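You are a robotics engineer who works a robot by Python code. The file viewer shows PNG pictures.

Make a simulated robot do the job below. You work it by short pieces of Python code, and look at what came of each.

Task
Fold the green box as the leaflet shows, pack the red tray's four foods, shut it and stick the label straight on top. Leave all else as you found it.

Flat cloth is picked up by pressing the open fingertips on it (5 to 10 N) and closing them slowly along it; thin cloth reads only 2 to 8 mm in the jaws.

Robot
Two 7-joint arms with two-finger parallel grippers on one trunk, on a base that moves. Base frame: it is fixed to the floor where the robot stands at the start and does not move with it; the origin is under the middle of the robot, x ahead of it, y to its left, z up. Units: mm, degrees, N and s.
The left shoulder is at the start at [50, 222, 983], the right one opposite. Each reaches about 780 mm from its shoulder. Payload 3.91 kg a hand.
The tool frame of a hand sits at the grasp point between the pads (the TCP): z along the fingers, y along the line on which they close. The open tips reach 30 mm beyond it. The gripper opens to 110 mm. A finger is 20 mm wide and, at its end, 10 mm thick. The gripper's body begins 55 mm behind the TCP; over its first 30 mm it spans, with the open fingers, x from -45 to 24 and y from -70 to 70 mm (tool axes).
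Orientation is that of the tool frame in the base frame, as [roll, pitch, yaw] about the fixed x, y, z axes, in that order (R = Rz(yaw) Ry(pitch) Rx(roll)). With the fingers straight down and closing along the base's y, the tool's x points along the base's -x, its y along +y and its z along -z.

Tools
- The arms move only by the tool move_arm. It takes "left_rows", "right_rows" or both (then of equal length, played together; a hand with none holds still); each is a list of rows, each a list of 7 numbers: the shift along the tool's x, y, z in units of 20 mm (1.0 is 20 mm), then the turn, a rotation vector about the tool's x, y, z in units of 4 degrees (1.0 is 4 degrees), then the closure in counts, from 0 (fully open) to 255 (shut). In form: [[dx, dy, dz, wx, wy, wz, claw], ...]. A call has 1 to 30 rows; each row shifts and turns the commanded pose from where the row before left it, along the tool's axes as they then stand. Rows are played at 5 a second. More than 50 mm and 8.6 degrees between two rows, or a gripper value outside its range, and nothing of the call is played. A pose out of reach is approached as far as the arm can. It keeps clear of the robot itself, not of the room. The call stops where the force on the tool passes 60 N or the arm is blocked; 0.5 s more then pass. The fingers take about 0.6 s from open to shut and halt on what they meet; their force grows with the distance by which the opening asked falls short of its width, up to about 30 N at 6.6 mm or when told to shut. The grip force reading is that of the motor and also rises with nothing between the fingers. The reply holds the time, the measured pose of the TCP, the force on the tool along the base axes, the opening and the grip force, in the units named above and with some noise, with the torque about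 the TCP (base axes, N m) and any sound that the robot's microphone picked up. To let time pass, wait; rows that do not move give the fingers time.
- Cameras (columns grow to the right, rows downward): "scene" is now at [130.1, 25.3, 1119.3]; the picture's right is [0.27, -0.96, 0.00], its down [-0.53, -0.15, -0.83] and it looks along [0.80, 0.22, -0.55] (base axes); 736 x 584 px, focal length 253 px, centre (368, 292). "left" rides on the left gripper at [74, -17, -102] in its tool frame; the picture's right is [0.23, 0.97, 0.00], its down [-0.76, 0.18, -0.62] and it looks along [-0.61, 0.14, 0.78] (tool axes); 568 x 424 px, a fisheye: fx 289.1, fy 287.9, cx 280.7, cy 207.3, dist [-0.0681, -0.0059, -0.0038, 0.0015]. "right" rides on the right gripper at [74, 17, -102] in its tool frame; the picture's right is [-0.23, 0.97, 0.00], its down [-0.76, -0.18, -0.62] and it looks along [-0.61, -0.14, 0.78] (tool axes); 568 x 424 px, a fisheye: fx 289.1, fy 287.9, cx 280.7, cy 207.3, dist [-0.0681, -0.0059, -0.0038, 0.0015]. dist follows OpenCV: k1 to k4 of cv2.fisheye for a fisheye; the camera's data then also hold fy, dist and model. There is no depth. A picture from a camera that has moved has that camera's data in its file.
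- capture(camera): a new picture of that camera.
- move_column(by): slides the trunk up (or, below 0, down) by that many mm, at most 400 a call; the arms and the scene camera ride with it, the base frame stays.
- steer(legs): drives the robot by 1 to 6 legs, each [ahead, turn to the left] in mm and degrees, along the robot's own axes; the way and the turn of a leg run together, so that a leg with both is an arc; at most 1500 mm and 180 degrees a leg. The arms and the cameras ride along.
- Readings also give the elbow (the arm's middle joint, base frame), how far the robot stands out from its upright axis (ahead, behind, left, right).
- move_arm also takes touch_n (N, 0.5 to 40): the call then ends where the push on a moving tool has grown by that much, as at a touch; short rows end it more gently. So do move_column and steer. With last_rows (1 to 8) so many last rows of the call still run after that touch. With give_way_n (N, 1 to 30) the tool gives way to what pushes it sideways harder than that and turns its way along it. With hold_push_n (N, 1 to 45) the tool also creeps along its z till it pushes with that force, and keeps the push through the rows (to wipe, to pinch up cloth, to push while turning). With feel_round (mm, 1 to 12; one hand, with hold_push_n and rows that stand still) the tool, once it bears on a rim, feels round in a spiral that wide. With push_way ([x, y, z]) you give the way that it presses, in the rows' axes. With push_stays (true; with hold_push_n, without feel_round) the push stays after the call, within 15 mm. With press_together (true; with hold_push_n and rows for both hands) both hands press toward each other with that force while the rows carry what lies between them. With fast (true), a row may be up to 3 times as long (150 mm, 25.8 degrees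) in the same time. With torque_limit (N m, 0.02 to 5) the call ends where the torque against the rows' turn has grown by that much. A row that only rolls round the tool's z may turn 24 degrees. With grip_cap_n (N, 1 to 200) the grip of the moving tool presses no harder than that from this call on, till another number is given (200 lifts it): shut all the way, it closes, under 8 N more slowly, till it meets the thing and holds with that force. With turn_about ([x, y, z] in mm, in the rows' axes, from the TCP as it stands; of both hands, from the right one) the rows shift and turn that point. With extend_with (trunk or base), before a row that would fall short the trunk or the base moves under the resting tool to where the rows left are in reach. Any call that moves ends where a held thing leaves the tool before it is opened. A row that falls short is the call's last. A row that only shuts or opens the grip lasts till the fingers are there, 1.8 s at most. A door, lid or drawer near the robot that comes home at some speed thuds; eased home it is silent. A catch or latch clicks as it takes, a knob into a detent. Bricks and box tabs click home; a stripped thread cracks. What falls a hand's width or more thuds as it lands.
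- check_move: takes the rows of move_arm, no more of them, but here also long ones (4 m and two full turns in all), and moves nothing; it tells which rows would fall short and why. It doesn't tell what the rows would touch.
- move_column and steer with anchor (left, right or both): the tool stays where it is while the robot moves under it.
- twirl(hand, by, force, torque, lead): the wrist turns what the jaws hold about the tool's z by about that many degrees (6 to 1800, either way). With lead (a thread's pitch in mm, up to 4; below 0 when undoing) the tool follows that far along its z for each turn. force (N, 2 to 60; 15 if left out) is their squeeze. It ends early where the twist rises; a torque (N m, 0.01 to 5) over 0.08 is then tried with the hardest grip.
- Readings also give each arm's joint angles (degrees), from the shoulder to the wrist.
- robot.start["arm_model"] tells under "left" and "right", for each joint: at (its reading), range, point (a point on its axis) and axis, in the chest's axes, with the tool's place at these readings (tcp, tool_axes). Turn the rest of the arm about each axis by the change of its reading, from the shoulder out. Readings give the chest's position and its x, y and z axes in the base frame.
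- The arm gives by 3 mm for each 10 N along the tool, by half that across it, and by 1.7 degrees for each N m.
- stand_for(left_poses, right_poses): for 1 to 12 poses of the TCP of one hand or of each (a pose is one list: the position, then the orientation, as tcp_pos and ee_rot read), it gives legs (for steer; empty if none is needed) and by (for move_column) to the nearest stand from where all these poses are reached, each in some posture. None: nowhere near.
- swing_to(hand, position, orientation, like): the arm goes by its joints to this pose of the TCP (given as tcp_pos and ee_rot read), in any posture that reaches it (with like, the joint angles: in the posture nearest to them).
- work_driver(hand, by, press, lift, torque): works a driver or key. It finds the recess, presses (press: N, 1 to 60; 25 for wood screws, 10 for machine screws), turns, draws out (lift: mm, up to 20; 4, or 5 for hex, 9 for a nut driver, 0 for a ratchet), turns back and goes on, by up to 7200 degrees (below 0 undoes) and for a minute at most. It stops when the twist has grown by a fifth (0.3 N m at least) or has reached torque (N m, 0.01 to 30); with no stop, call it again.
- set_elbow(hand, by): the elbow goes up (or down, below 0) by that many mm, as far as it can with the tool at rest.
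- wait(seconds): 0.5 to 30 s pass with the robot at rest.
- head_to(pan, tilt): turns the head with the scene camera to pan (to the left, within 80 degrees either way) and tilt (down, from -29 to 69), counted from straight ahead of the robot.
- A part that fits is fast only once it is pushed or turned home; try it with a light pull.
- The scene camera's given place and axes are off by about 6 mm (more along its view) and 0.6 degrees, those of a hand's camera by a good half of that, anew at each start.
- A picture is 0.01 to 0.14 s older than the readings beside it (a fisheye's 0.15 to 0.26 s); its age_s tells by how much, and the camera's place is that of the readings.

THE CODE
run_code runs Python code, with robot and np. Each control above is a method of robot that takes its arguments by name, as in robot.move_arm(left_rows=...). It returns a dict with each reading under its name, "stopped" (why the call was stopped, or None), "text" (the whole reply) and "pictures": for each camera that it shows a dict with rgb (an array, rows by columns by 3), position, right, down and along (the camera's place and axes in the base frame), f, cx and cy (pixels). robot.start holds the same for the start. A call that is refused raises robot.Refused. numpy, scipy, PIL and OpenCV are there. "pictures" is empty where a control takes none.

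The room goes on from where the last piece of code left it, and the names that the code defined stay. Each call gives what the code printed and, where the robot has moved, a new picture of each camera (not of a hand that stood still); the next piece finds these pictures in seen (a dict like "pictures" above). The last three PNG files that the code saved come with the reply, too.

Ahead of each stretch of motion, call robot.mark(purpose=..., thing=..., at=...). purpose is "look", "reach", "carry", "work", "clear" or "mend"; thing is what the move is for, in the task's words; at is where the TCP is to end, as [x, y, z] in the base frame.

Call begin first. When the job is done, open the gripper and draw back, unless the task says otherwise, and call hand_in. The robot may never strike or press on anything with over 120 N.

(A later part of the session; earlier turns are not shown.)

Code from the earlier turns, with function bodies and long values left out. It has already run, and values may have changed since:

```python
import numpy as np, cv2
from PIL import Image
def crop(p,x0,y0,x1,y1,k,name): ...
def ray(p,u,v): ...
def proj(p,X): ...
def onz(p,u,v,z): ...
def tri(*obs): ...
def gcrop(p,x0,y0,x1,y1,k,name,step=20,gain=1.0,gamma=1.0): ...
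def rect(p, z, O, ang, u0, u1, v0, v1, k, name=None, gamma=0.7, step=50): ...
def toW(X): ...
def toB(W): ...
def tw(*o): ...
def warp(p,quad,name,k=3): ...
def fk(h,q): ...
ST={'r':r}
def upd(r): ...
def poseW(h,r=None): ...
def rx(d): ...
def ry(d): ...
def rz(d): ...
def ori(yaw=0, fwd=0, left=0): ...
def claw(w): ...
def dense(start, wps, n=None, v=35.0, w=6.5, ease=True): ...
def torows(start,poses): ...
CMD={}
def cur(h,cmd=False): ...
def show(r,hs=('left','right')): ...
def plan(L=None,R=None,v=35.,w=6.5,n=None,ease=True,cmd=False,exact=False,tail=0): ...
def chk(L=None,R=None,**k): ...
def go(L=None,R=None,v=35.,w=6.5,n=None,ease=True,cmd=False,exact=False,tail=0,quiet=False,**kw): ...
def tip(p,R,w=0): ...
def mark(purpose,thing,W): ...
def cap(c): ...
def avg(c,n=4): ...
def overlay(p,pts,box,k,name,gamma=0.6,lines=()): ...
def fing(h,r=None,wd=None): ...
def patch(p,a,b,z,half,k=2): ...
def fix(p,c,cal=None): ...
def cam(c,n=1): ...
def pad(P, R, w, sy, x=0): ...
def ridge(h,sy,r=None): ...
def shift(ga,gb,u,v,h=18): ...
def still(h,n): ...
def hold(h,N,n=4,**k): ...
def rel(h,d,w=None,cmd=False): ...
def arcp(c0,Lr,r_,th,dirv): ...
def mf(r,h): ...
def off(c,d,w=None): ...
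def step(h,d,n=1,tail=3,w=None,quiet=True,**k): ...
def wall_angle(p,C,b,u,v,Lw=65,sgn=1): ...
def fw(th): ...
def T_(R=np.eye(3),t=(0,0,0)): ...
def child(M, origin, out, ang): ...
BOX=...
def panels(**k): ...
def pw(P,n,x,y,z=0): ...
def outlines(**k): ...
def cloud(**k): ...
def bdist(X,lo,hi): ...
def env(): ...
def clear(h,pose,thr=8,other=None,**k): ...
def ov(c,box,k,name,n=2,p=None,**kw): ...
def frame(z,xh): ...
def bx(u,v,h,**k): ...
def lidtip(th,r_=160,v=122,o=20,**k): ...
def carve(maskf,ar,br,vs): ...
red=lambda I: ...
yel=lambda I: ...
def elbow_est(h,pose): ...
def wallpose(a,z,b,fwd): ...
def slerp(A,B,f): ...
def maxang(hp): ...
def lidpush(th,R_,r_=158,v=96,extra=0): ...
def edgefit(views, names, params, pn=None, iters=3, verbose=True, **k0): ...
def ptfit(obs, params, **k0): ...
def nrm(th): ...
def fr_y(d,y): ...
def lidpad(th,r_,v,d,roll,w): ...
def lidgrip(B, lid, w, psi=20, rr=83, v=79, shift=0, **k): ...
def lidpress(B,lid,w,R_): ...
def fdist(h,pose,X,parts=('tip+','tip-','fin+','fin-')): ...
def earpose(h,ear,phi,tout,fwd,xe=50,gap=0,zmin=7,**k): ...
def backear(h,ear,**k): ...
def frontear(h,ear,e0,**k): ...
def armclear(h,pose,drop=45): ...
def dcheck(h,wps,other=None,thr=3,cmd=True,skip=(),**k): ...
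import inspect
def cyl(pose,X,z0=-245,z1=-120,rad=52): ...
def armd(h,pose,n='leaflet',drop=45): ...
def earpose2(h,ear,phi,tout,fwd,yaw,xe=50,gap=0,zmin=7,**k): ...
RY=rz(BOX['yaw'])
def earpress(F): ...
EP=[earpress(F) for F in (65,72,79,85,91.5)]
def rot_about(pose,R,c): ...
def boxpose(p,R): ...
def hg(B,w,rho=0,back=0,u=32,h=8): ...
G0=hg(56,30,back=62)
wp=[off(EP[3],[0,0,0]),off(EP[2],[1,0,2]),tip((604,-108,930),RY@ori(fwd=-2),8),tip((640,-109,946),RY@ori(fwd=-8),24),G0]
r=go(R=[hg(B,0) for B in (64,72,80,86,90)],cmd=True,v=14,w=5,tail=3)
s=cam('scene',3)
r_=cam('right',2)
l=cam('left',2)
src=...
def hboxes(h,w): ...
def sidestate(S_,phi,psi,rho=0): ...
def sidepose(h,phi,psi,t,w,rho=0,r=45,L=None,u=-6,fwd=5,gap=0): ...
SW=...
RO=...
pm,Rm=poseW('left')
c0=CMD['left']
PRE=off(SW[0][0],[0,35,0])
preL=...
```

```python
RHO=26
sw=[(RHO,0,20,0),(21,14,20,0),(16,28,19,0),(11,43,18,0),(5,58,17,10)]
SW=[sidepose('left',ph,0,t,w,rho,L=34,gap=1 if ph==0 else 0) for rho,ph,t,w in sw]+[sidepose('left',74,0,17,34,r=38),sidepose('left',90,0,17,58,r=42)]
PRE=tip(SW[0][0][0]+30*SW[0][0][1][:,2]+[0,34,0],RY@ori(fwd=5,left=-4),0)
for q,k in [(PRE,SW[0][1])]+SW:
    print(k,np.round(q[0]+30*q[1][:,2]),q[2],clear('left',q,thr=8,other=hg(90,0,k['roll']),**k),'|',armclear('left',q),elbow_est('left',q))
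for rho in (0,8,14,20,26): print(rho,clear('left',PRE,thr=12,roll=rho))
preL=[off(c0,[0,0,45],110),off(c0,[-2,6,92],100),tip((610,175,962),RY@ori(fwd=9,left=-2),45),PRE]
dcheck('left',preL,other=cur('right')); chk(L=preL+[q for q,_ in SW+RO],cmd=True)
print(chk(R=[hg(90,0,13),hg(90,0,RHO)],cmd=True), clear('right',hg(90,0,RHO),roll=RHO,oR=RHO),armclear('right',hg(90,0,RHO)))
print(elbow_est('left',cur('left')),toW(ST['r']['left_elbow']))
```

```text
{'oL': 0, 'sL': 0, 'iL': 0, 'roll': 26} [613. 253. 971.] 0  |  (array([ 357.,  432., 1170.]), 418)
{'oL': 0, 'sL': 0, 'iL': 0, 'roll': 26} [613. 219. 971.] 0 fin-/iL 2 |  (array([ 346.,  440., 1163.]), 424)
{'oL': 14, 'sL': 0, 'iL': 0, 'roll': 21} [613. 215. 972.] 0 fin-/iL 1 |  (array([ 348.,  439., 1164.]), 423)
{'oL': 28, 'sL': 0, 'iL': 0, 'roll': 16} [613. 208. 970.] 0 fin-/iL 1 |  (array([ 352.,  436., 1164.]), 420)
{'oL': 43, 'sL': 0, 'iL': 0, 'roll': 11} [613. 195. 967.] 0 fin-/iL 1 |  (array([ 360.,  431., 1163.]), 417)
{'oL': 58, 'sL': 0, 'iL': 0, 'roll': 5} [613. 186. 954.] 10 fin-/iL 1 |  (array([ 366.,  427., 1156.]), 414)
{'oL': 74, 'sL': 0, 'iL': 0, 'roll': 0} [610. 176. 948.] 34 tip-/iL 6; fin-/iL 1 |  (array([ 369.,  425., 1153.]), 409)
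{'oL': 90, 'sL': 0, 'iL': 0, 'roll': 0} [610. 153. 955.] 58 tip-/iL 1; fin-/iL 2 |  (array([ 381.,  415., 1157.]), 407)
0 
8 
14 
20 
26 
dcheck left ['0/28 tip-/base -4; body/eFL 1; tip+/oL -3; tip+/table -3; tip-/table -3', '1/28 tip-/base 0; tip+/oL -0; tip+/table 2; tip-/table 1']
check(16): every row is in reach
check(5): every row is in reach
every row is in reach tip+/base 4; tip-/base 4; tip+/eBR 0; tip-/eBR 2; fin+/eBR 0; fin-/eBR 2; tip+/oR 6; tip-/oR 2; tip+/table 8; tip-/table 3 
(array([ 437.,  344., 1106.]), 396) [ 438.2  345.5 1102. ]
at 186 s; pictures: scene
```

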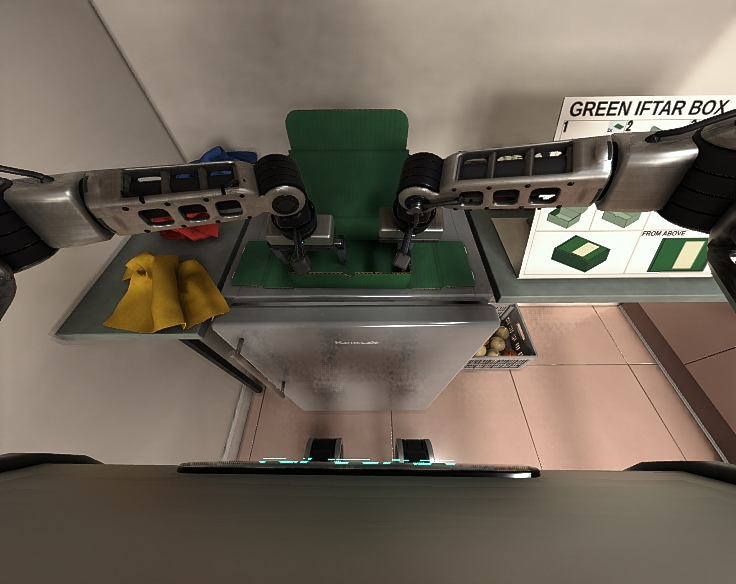

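```python
mark('reach','left side wall of the green box',PRE[0])
r=go(L=preL,R=[cur('right',True)],cmd=True,v=30)
def hgr(rho,B=90,dz=0): return off(hg(B,0,rho),[0,0,2.5*rho/26+dz])
mark('work','green box (tip it to lift the left side wall)',hgr(RHO)[0])
r=go(R=[hgr(x) for x in (6,13,20,RHO)],L=[cur('left',True)],cmd=True,v=14,w=4,tail=2)
print(mf(r,'right'),np.round(toW(r['right_moment']),2))
s=cam('scene',3); r_=cam('right',2); l=cam('left',2)
ov('scene',(200,30,550,340),3,'s.png',p=s,roll=RHO,oR=RHO); ov('right',(0,0,568,424),1.6,'r.png',p=r_,roll=RHO,oR=RHO); ov('left',(0,0,568,424),1.6,'l.png',p=l,roll=RHO,oR=RHO)
```

```text
L tcp [ 609.8  255.7 1002.4] tip [612.3 253.5 972.6] z [0.08, -0.07, -0.99] F [ 0.7 -0.4  1. ] w 0.0 g 22.6 elb [ 362.  432. 1155.] q [ 90.  59. -83.  97.  91. -91.  39.]
R tcp [ 634.9 -107.1  885. ] tip [ 645.4 -107.1  856.9] z [0.35, -0.0, -0.94] F [0.1 0.3 1.2] w 2.5 g 29.9 elb [ 461. -363. 1138.] q [  89.   25. -105.   96. -114.   70. -101.]
  > left joints allow a turn about the tool's z of: [210.0, -130.0]
  > right joints allow a turn about the tool's z of: [310.0, -80.0]
L tcp [ 609.9  256.  1002.3] tip [612.4 253.8 972.5] z [0.08, -0.07, -0.99] F [-0.  -0.9  0.5] w 0.0 g 22.3 elb [ 362.  432. 1155.] q [ 90.  59. -83.  97.  91. -91.  39.]
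R tcp [ 635.6 -123.5  885.9] tip [ 646.4 -111.4  860.6] z [0.36, 0.4, -0.84] F [1.4 1.1 2.7] w 2.1 g 29.8 elb [ 417. -437. 1113.] q [  81.   42.  -99.  102. -110.   46. -107.]
  > left joints allow a turn about the tool's z of: [210.0, -130.0]
  > right joints allow a turn about the tool's z of: [330.0, -70.0]
[1.5 1.  3.4] [-0.2  0.4 -0. ]
at 191 s; pictures: scene, right, left, s.png, r.png, l.png
```

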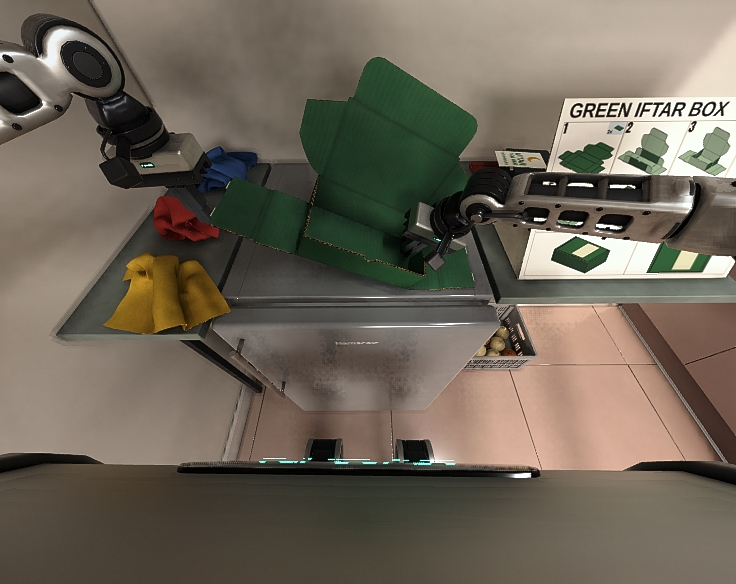

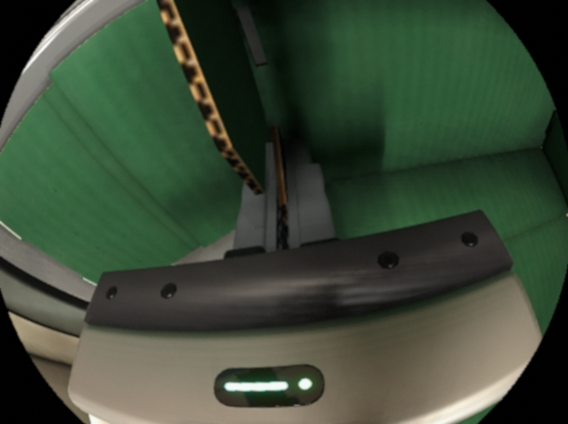

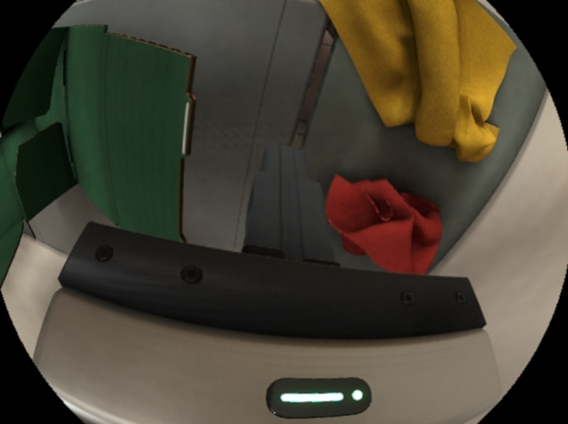

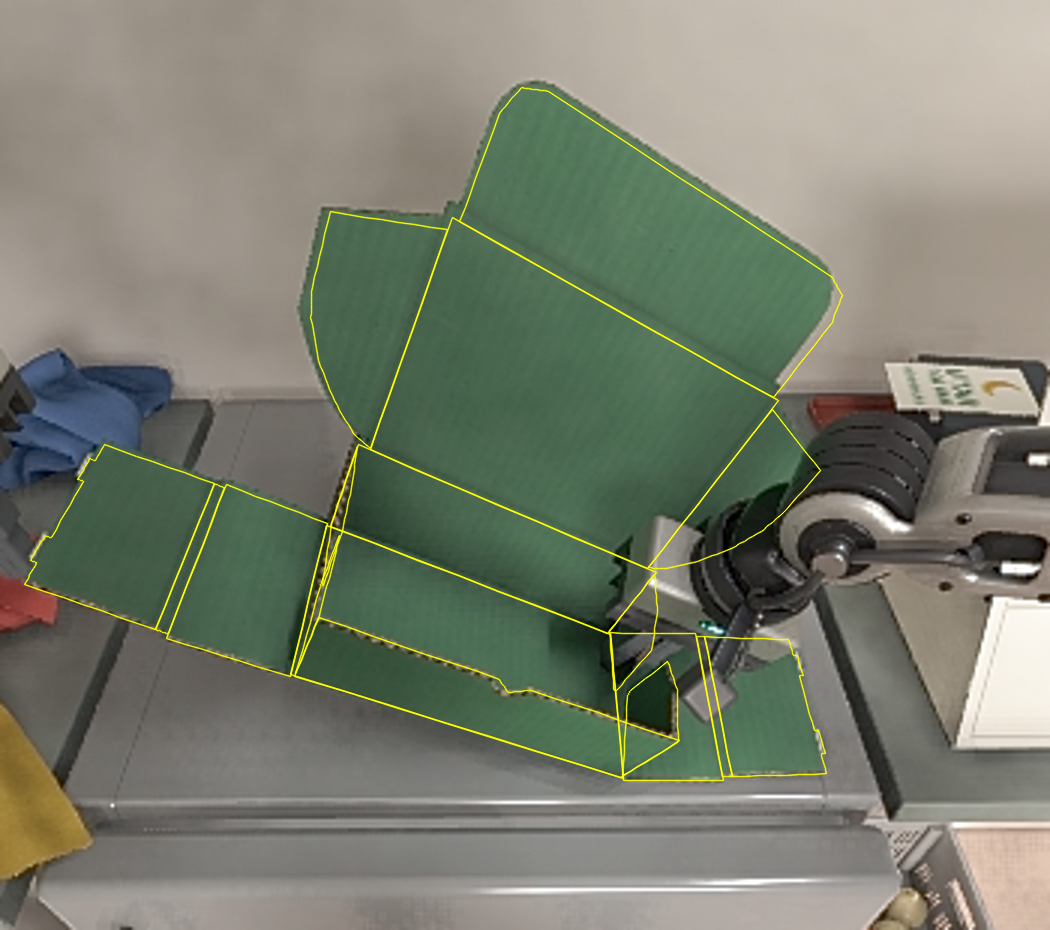

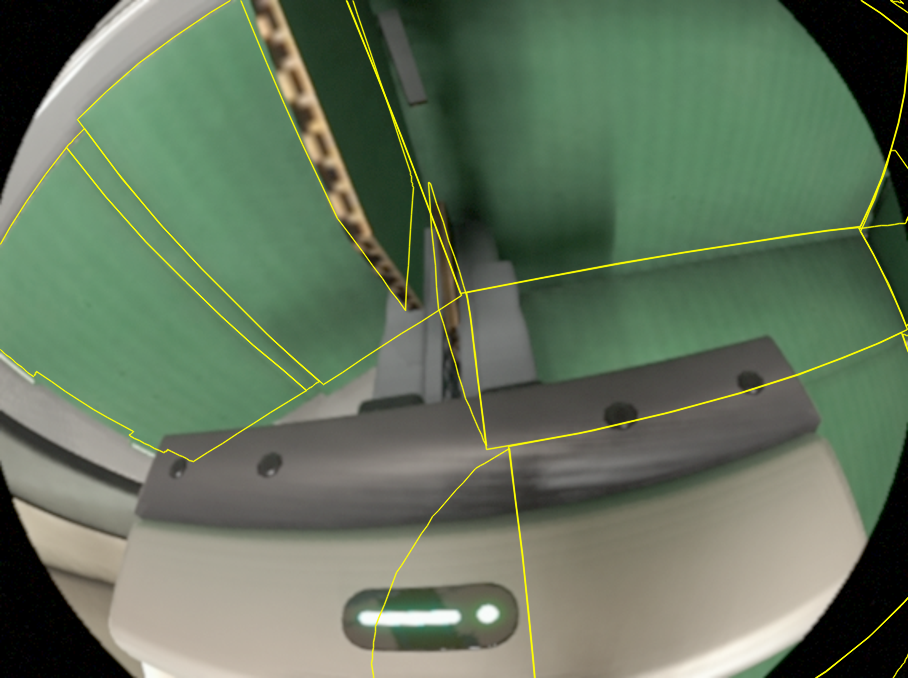

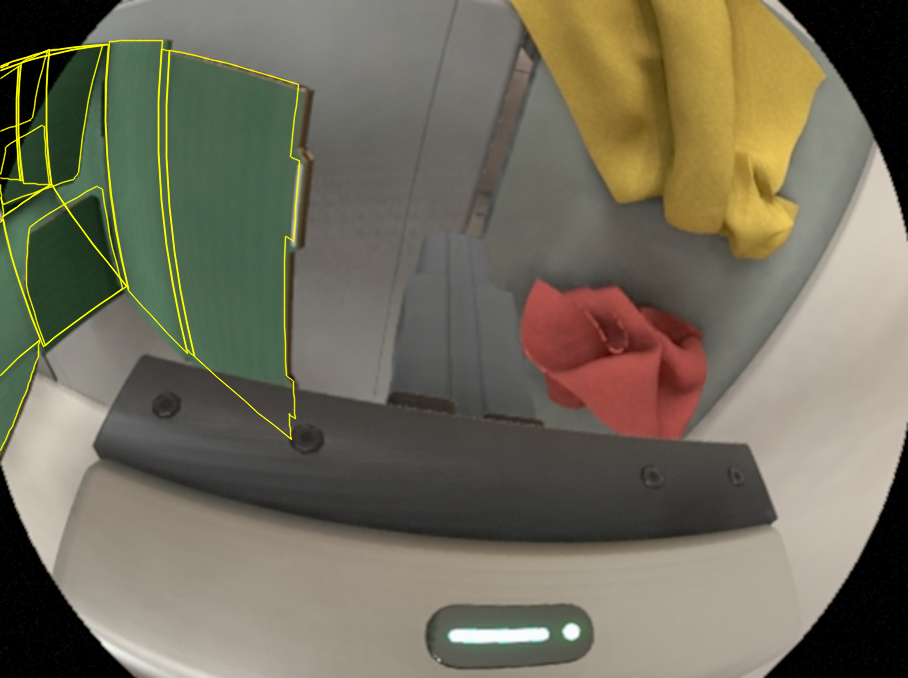

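```python
def sub(seq,start,m):
    out=[];prev=start
    for q,n in zip(seq,m if isinstance(m,(list,tuple)) else [m]*len(seq)):
        for i in range(1,n+1):
            t=i/n; out.append((prev[0]*(1-t)+q[0]*t,slerp(prev[1],q[1],t),prev[2]*(1-t)+q[2]*t))
        prev=q
    return out
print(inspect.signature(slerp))
Lq=[q for q,_ in SW]
Rq=[hgr(RHO),hgr(21),hgr(16),hgr(11,90.5),hgr(5,91,-1),hgr(0,92,-4),hgr(0,92.5,-7)]
m=[4,2,2,2,2,2,2]
mark('work','left side wall of the green box',Lq[-1][0])
r=go(L=sub(Lq,cur('left',True),m),R=sub(Rq,cur('right',True),m),cmd=True,exact=True,tail=3)
print(mf(r,'left'),mf(r,'right'),np.round(toW(r['right_moment']),2))
s=cam('scene',3); r_=cam('right',2); l=cam('left',2)
ov('scene',(200,30,550,340),3,'s.png',p=s,oL=90,oR=15); ov('right',(0,0,568,424),1.6,'r.png',p=r_,oL=90,oR=15); ov('left',(0,0,568,424),1.6,'l.png',p=l,oL=90,oR=15)
```

```text
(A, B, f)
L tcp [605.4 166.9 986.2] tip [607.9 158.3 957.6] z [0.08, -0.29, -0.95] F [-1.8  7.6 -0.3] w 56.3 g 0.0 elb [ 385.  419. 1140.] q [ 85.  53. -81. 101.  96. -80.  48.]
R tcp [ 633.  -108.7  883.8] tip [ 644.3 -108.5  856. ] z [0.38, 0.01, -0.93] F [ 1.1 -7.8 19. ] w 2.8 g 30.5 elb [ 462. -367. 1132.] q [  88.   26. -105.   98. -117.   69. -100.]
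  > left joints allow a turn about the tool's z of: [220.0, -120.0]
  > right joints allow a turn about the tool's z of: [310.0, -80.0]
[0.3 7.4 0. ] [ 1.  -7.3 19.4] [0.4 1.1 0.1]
at 195 s; pictures: scene, right, left, s.png, r.png, l.png
```

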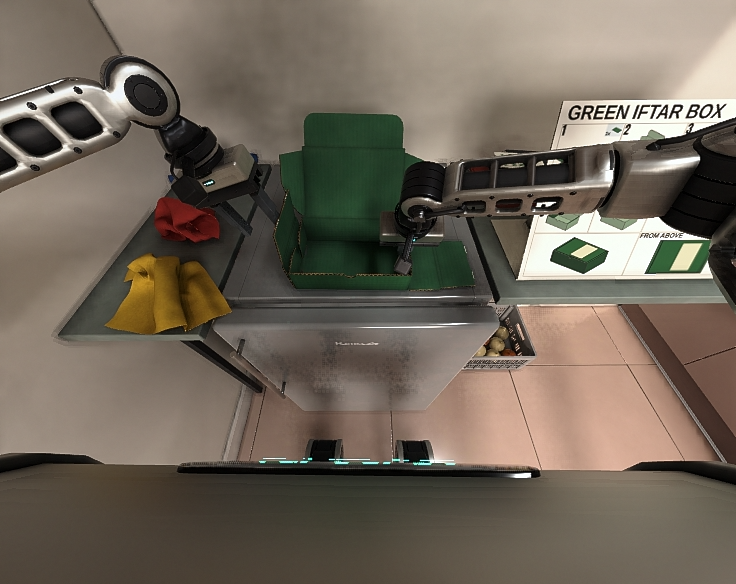

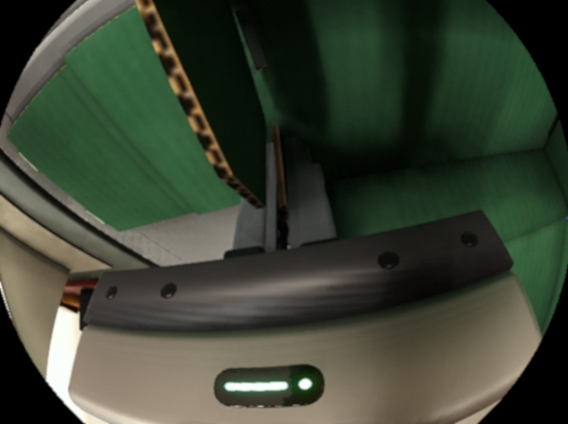

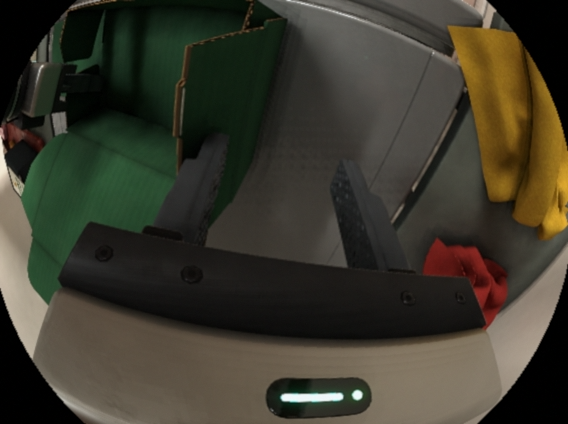

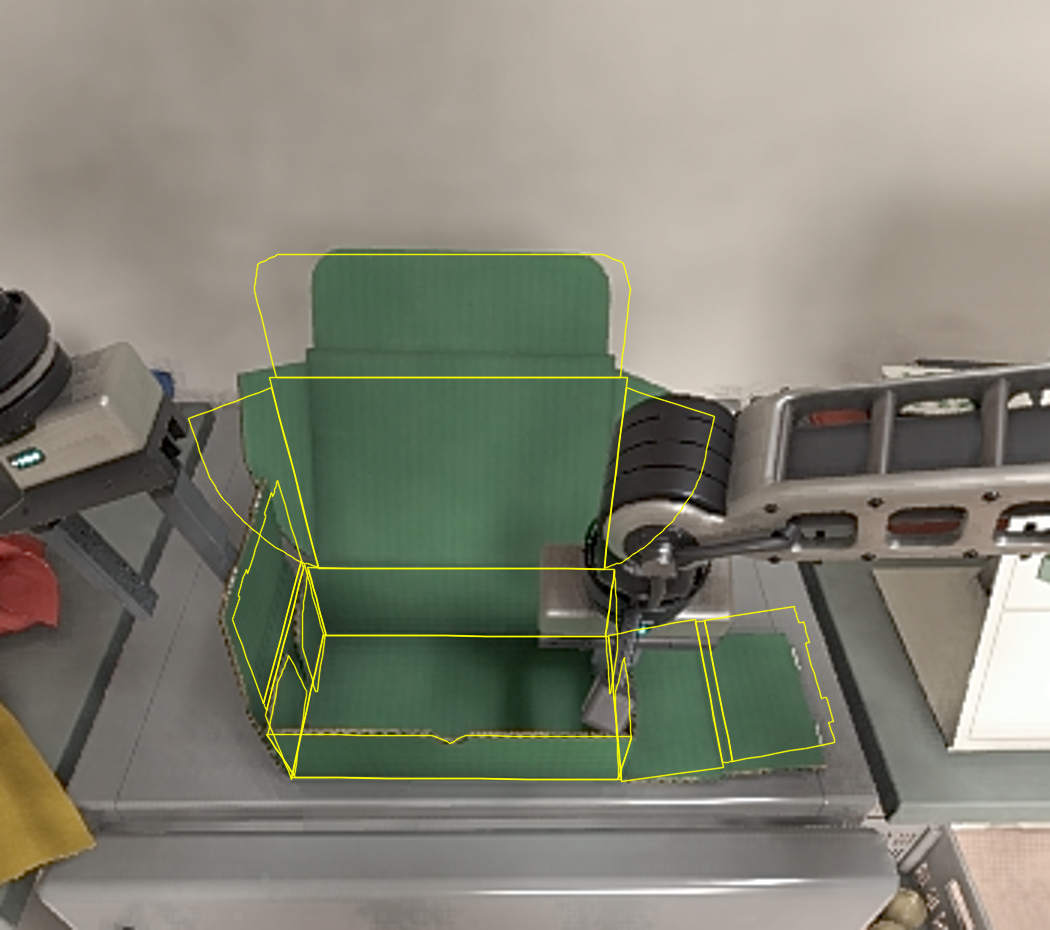

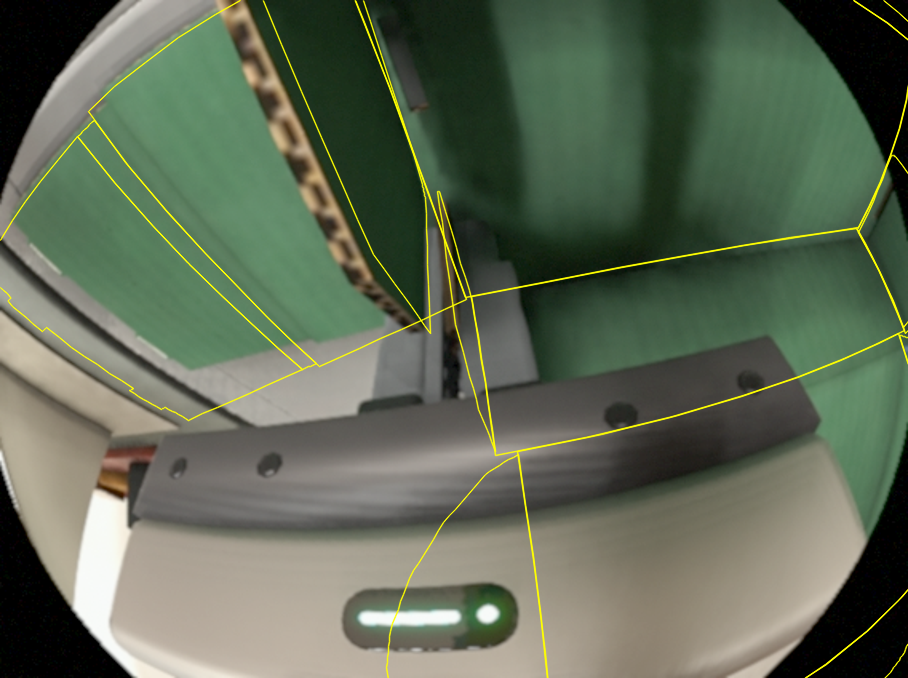

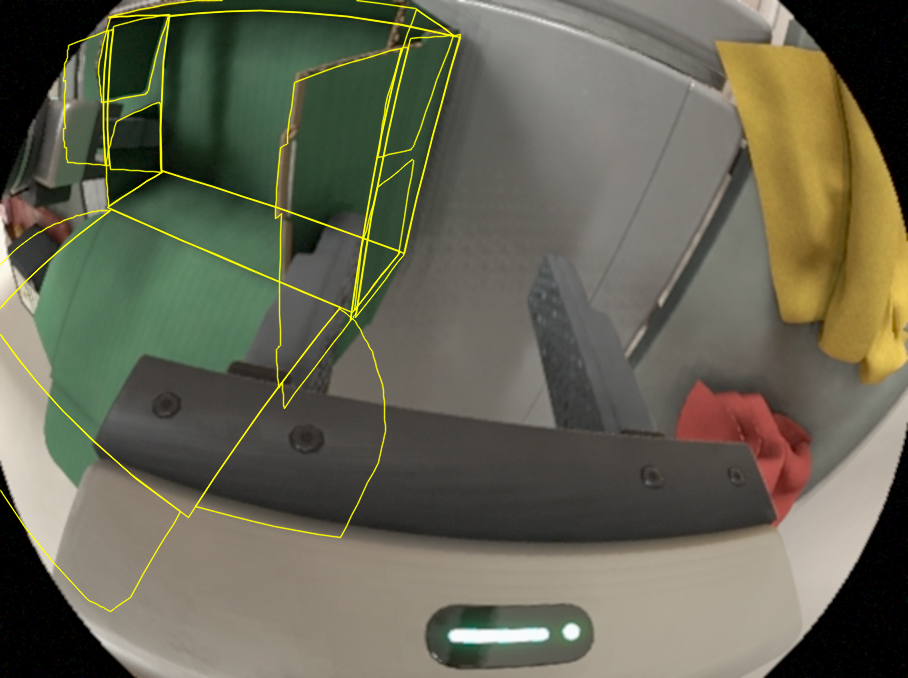

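```python
gcrop(s,262,140,342,295,6.5,'s.png',step=10,gamma=0.6); gcrop(r_,470,40,568,260,5,'r.png',step=10,gamma=0.5); gcrop(l,130,0,310,260,4,'l.png',step=20,gamma=0.5)
```

```text
at 195 s; pictures: s.png, r.png, l.png
```

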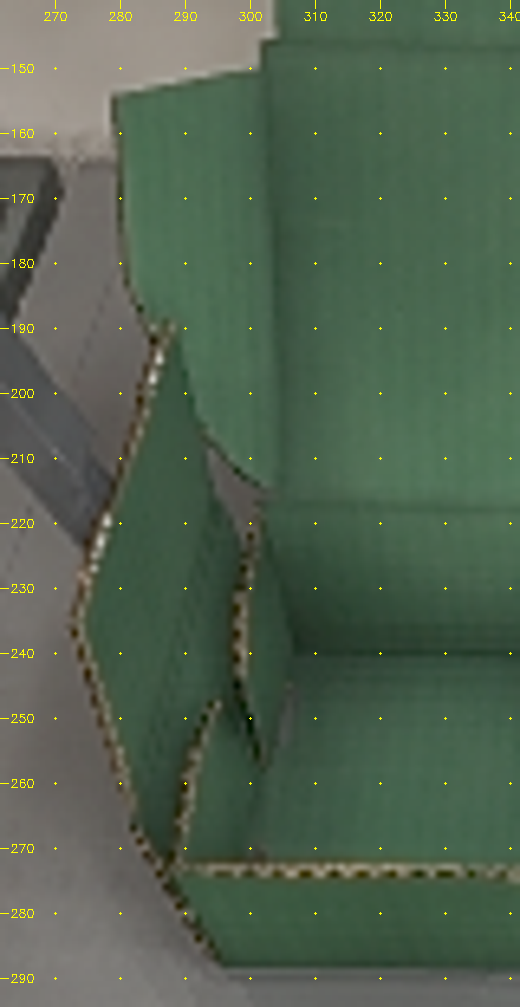

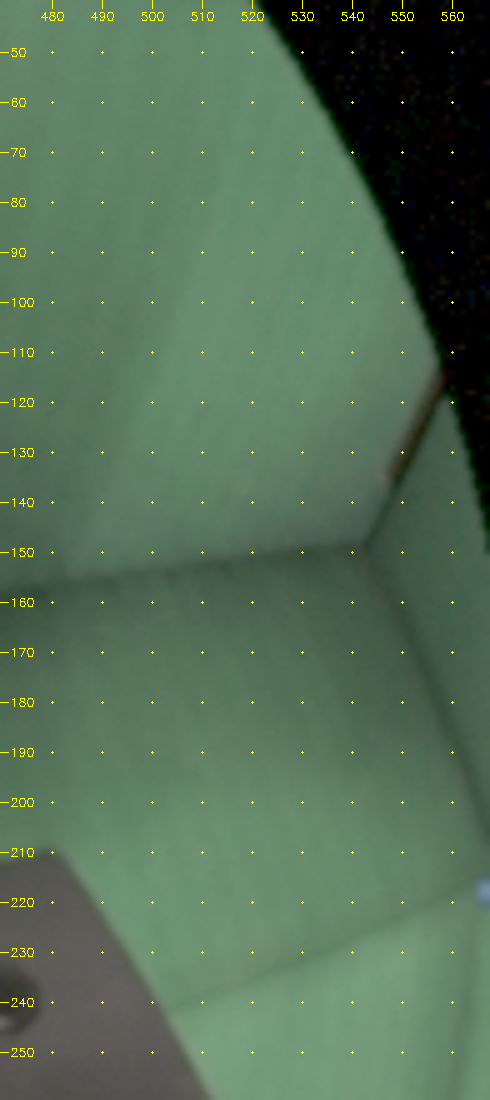

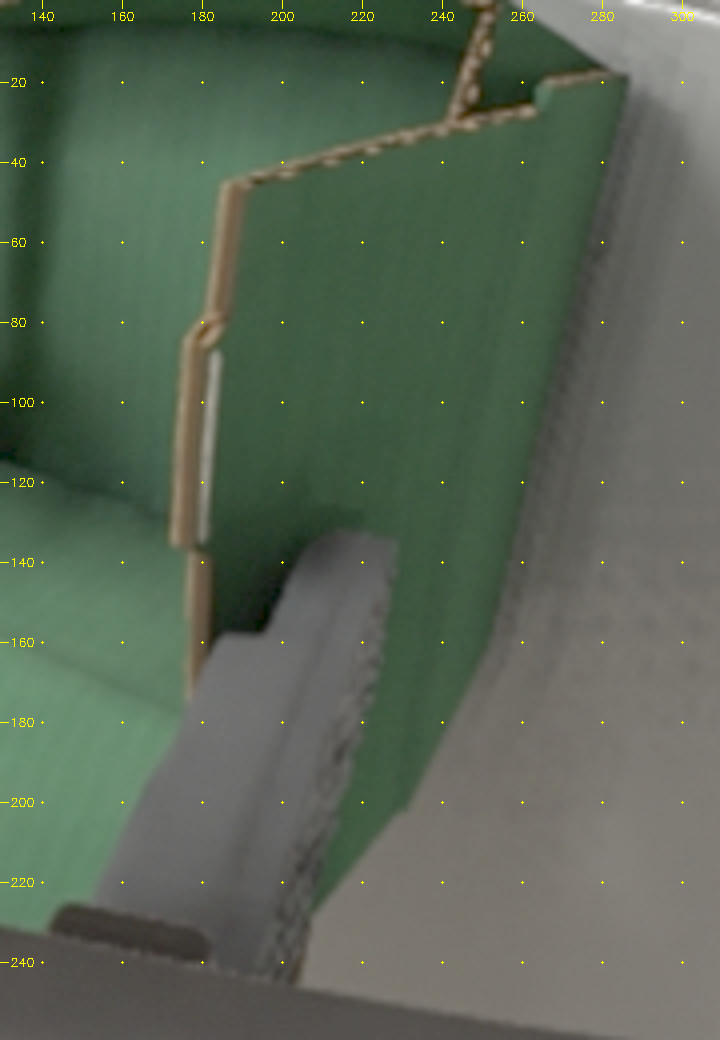

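```python
P=panels(oL=90); print(P['iL'][0][:3,:3].round(2))
obs=[(s,'iL',64,64,273.3,235.5),(s,'iL',64,-64,287.5,189),(s,'oL',66.5,70.5,282,267),(s,'base',-69,112,295.5,288),(s,'B',65,109.5,302,218),(s,'base',69,112,306,240.5),
     (s,'lid',133.5,102,301.8,146),(s,'fl',54,-111,279,154.5),(s,'F',65,-109.5,287.5,273),(s,'F',65,109.5,410.5,275),
     (l,'iL',64,64,187.5,45),(l,'oL',66.5,70.5,265,20),(l,'oL',66.5,-70.5,230,201),(l,'oL',0,70.5,285,18),(r_,'base',69,110,543,149)]
f=ptfit(obs,['a','b','yaw','roll','B','lid','fl','oL','sL','F'],oL=85,lid=-25)
ov('scene',(200,30,550,340),3,'s.png',p=s,**f); ov('left',(0,0,568,424),1.6,'l.png',p=l,**f)
```

```text
[[ 0. -1. -0.]
 [ 0.  0. -1.]
 [ 1.  0.  0.]]
{'a': 611.0, 'b': 1.7, 'yaw': -0.0, 'roll': 1.7, 'B': 87.0, 'lid': -32.5, 'fl': -18.1, 'oL': 81.5, 'sL': 8.6, 'F': 78.6} res [-1.5, -0.7, -0.4, -1.1, 0.3, 0.2, 0.2, 0.2, -0.3, -1.6, -0.3, -0.3, -0.7, -0.9, -0.5, 4.2, 0.8, -0.1, 0.8, 0.1, -0.5, 0.1, 0.7, 0.1, -1.4, 1.8, 0.6, -1.4, -2.9, -4.2]
at 195 s; pictures: s.png, l.png
```

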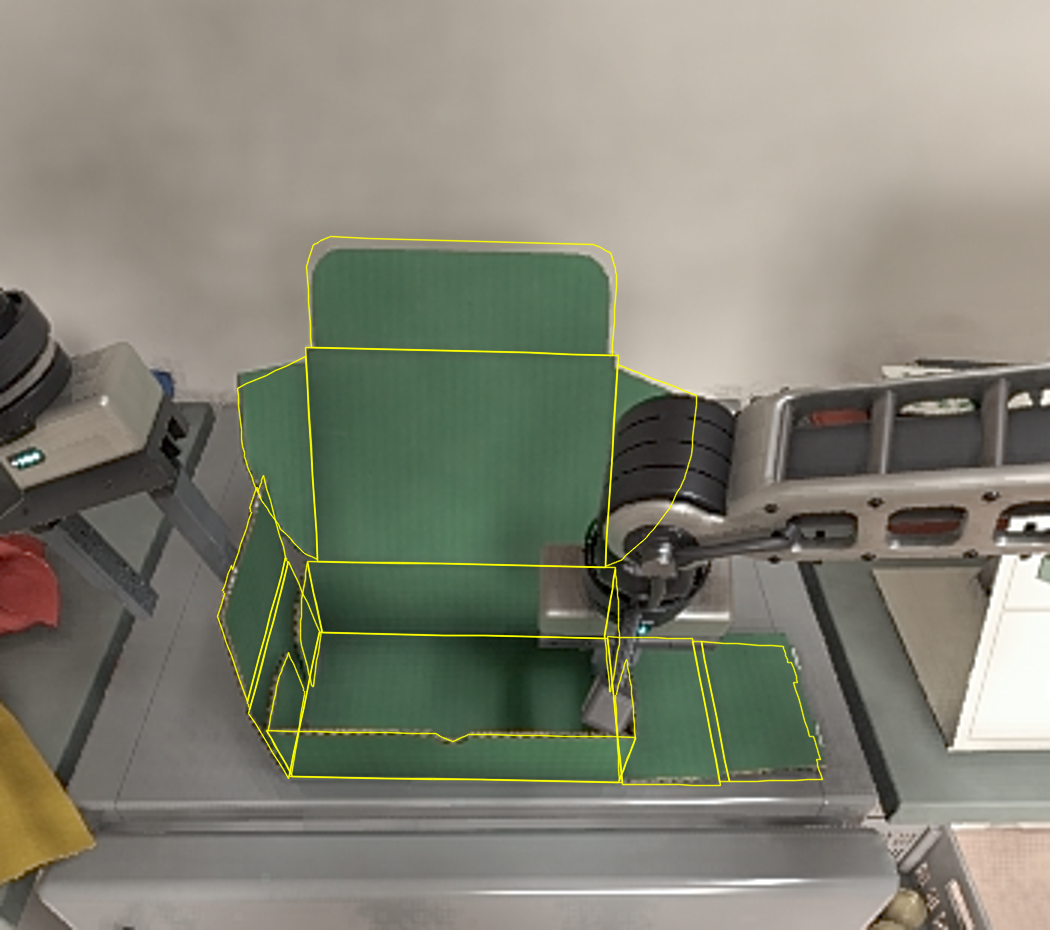

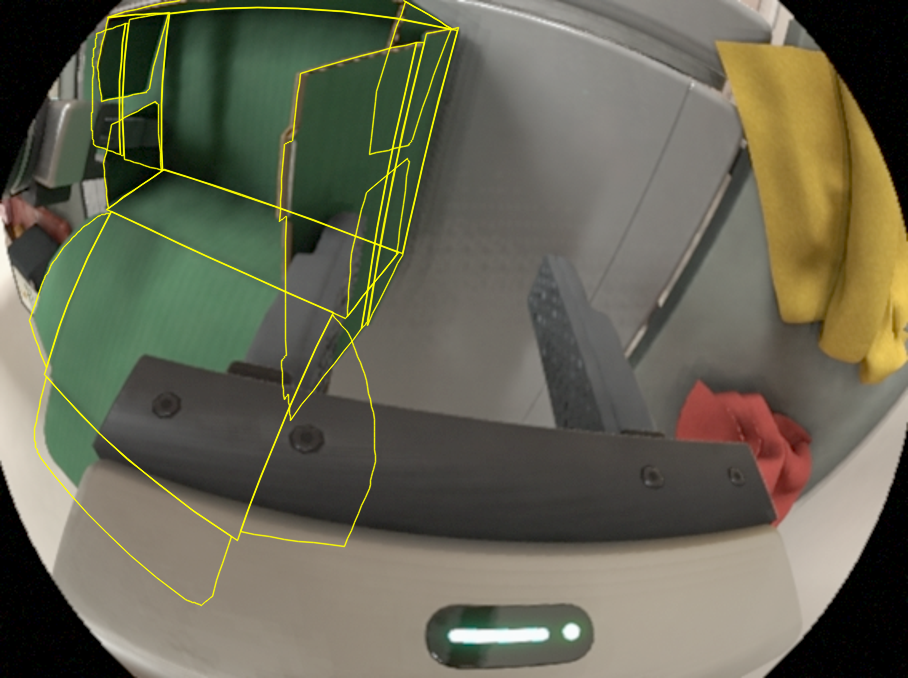

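```python
ims=[]
for fl in (0,20,40):
    k={**f,'fl':fl}
    ims.append(overlay(s,[],(262,105,330,295),5,None,lines=outlines(**k)))
    C=cloud(**k); from scipy.spatial import cKDTree
    print(fl,[ (n,round(cKDTree(C['fl']).query(C[n])[0].min(),1)) for n in ('iL','sL','oL')],[ (m,round(cKDTree(C[m]).query(C['oL'])[0].min(),1)) for m in ('eFL','eBL','B','F')])
Image.fromarray(np.hstack(ims)).save('s.png')
gcrop(l,0,60,260,340,3.5,'l.png',step=20,gamma=0.6)
print(ST['r']['text'])
```

```text
0 [('iL', np.float64(11.6)), ('sL', np.float64(11.6)), ('oL', np.float64(10.4))] [('eFL', np.float64(3.1)), ('eBL', np.float64(3.0)), ('B', np.float64(2.9)), ('F', np.float64(2.9))]
20 [('iL', np.float64(8.2)), ('sL', np.float64(9.1)), ('oL', np.float64(10.9))] [('eFL', np.float64(3.1)), ('eBL', np.float64(3.0)), ('B', np.float64(2.9)), ('F', np.float64(2.9))]
40 [('iL', np.float64(3.9)), ('sL', np.float64(10.4)), ('oL', np.float64(13.7))] [('eFL', np.float64(3.1)), ('eBL', np.float64(3.0)), ('B', np.float64(2.9)), ('F', np.float64(2.9))]
time_s: 194.9
left_tcp_pos: [538.2, 323.6, 986.2]
left_ee_rot: [-163.2, 4.6, -162.9]
left_wrist_force: [-3.8, 6.8, -0.3]
left_mean force: [-1.7, 7.21, 0.04]
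left_moment: [0.15, 0.01, -0.06]
left_gripper_width: 56.3
left_finger_force: 0.0
left_joint angles: [84.8, 53.4, -80.7, 100.6, 95.6, -80.2, 47.7]
left_elbow: [258.4, 507.1, 1140.1]
right_tcp_pos: [638.9, 65.5, 883.8]
right_ee_rot: [179.1, 22.1, -165.5]
right_wrist_force: [3.2, -7.2, 19.0]
right_mean force: [2.89, -6.76, 19.35]
right_moment: [0.14, 1.15, 0.13]
right_gripper_width: 2.8
right_finger_force: 30.5
right_joint angles: [87.5, 26.0, -104.6, 97.8, -117.0, 68.8, -99.6]
right_elbow: [543.2, -228.9, 1132.5]
left joints allow a turn about the tool's z of: [220.0, -120.0]
right joints allow a turn about the tool's z of: [310.0, -80.0]
trunk travel left (down, up): [-394.0, 88.0]
robot x, y, heading: [137.2, 4.5, 15.4]
stands out: [519.0, 293.0, 516.0, 399.0]
chest position: [137.9, 5.7, 1152.9]
chest axes: [[0.9645, 0.2641, 0.0014], [-0.2641, 0.9645, -0.0001], [-0.0014, -0.0002, 1.0]]
head pan, tilt: [-0.1, 54.9]
at 195 s; pictures: s.png, l.png
```

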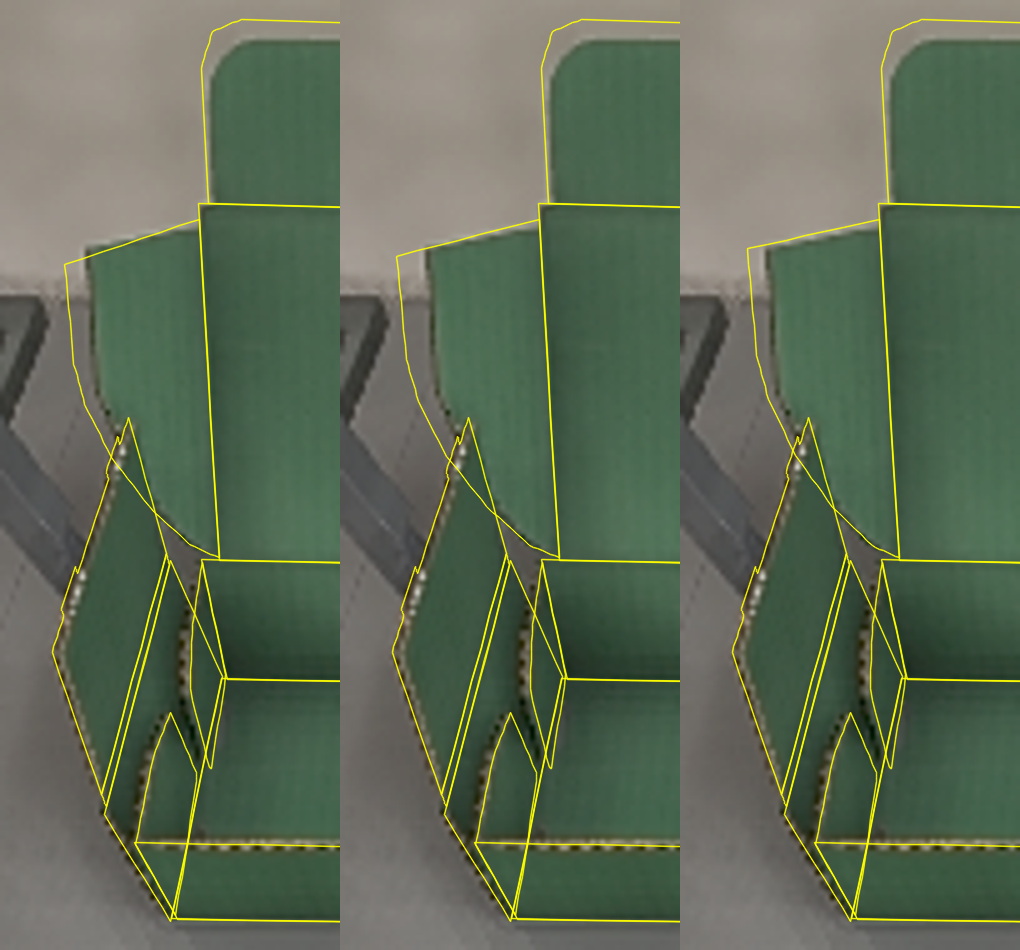

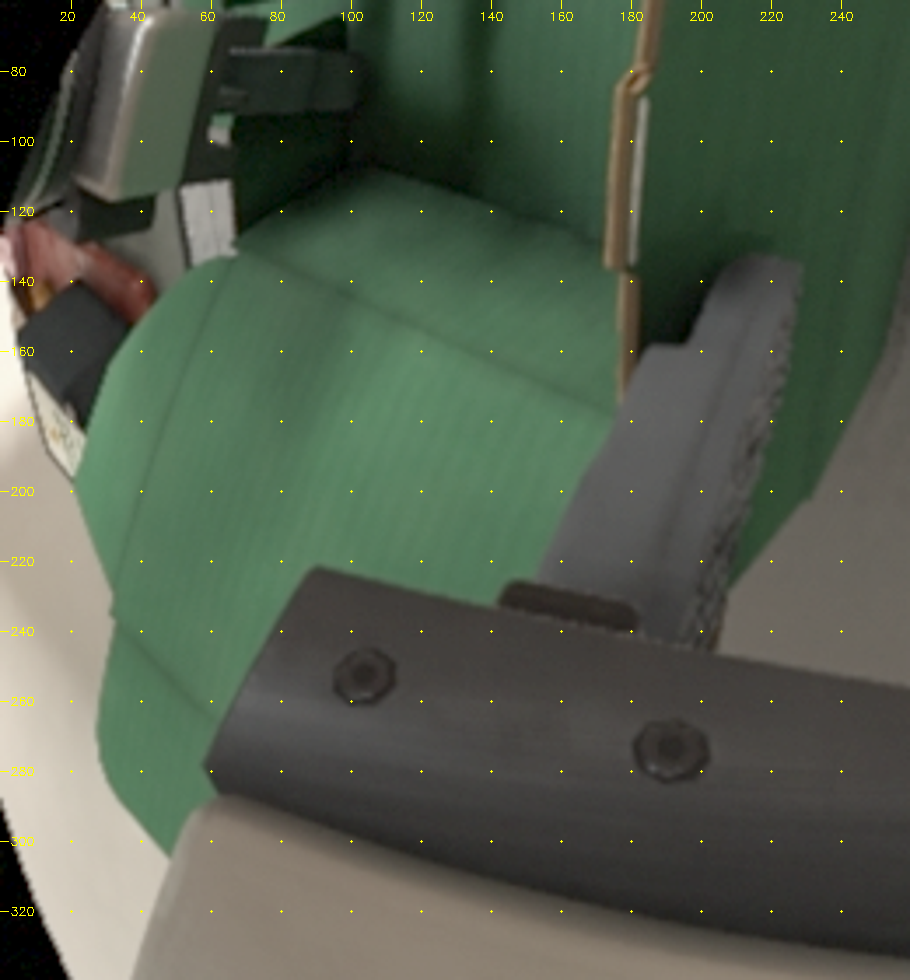

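```python
mark('work','left inner wall of the green box',RO[0][0][0])
Rh=off(cur('right',True),[0,0,-4])
r=go(L=sub([off(RO[0][0],[-2,0,-3])],cur('left',True),4),R=sub([Rh],cur('right',True),2)+[Rh,Rh],cmd=True,exact=True,tail=3)
print(mf(r,'left'),mf(r,'right'),np.round(toW(r['right_moment']),2))
s=cam('scene',3); l=cam('left',2)
gcrop(s,242,100,442,300,4.5,'s.png',step=20,gamma=0.6); gcrop(l,0,0,400,300,2.4,'l.png',step=0,gamma=0.6)
```

```text
L tcp [602.5 153.1 984.8] tip [605.  144.5 956.2] z [0.09, -0.29, -0.95] F [ 0.4  1.5 -1.2] w 65.4 g 0.0 elb [ 385.  413. 1136.] q [ 85.  52. -81. 101.  95. -80.  50.]
R tcp [ 632.9 -107.4  883.5] tip [ 644.5 -107.4  855.8] z [0.38, -0.0, -0.92] F [-2.8 -7.  26.7] w 2.8 g 30.1 elb [ 460. -366. 1136.] q [  88.   26. -105.   98. -118.   69.  -99.]
  > left joints allow a turn about the tool's z of: [220.0, -120.0]
  > right joints allow a turn about the tool's z of: [310.0, -80.0]
[ 0.3  1.9 -0.6] [-2.6 -6.5 26.2] [0.  0.9 0.1]
at 196 s; pictures: scene, left, s.png, l.png
```

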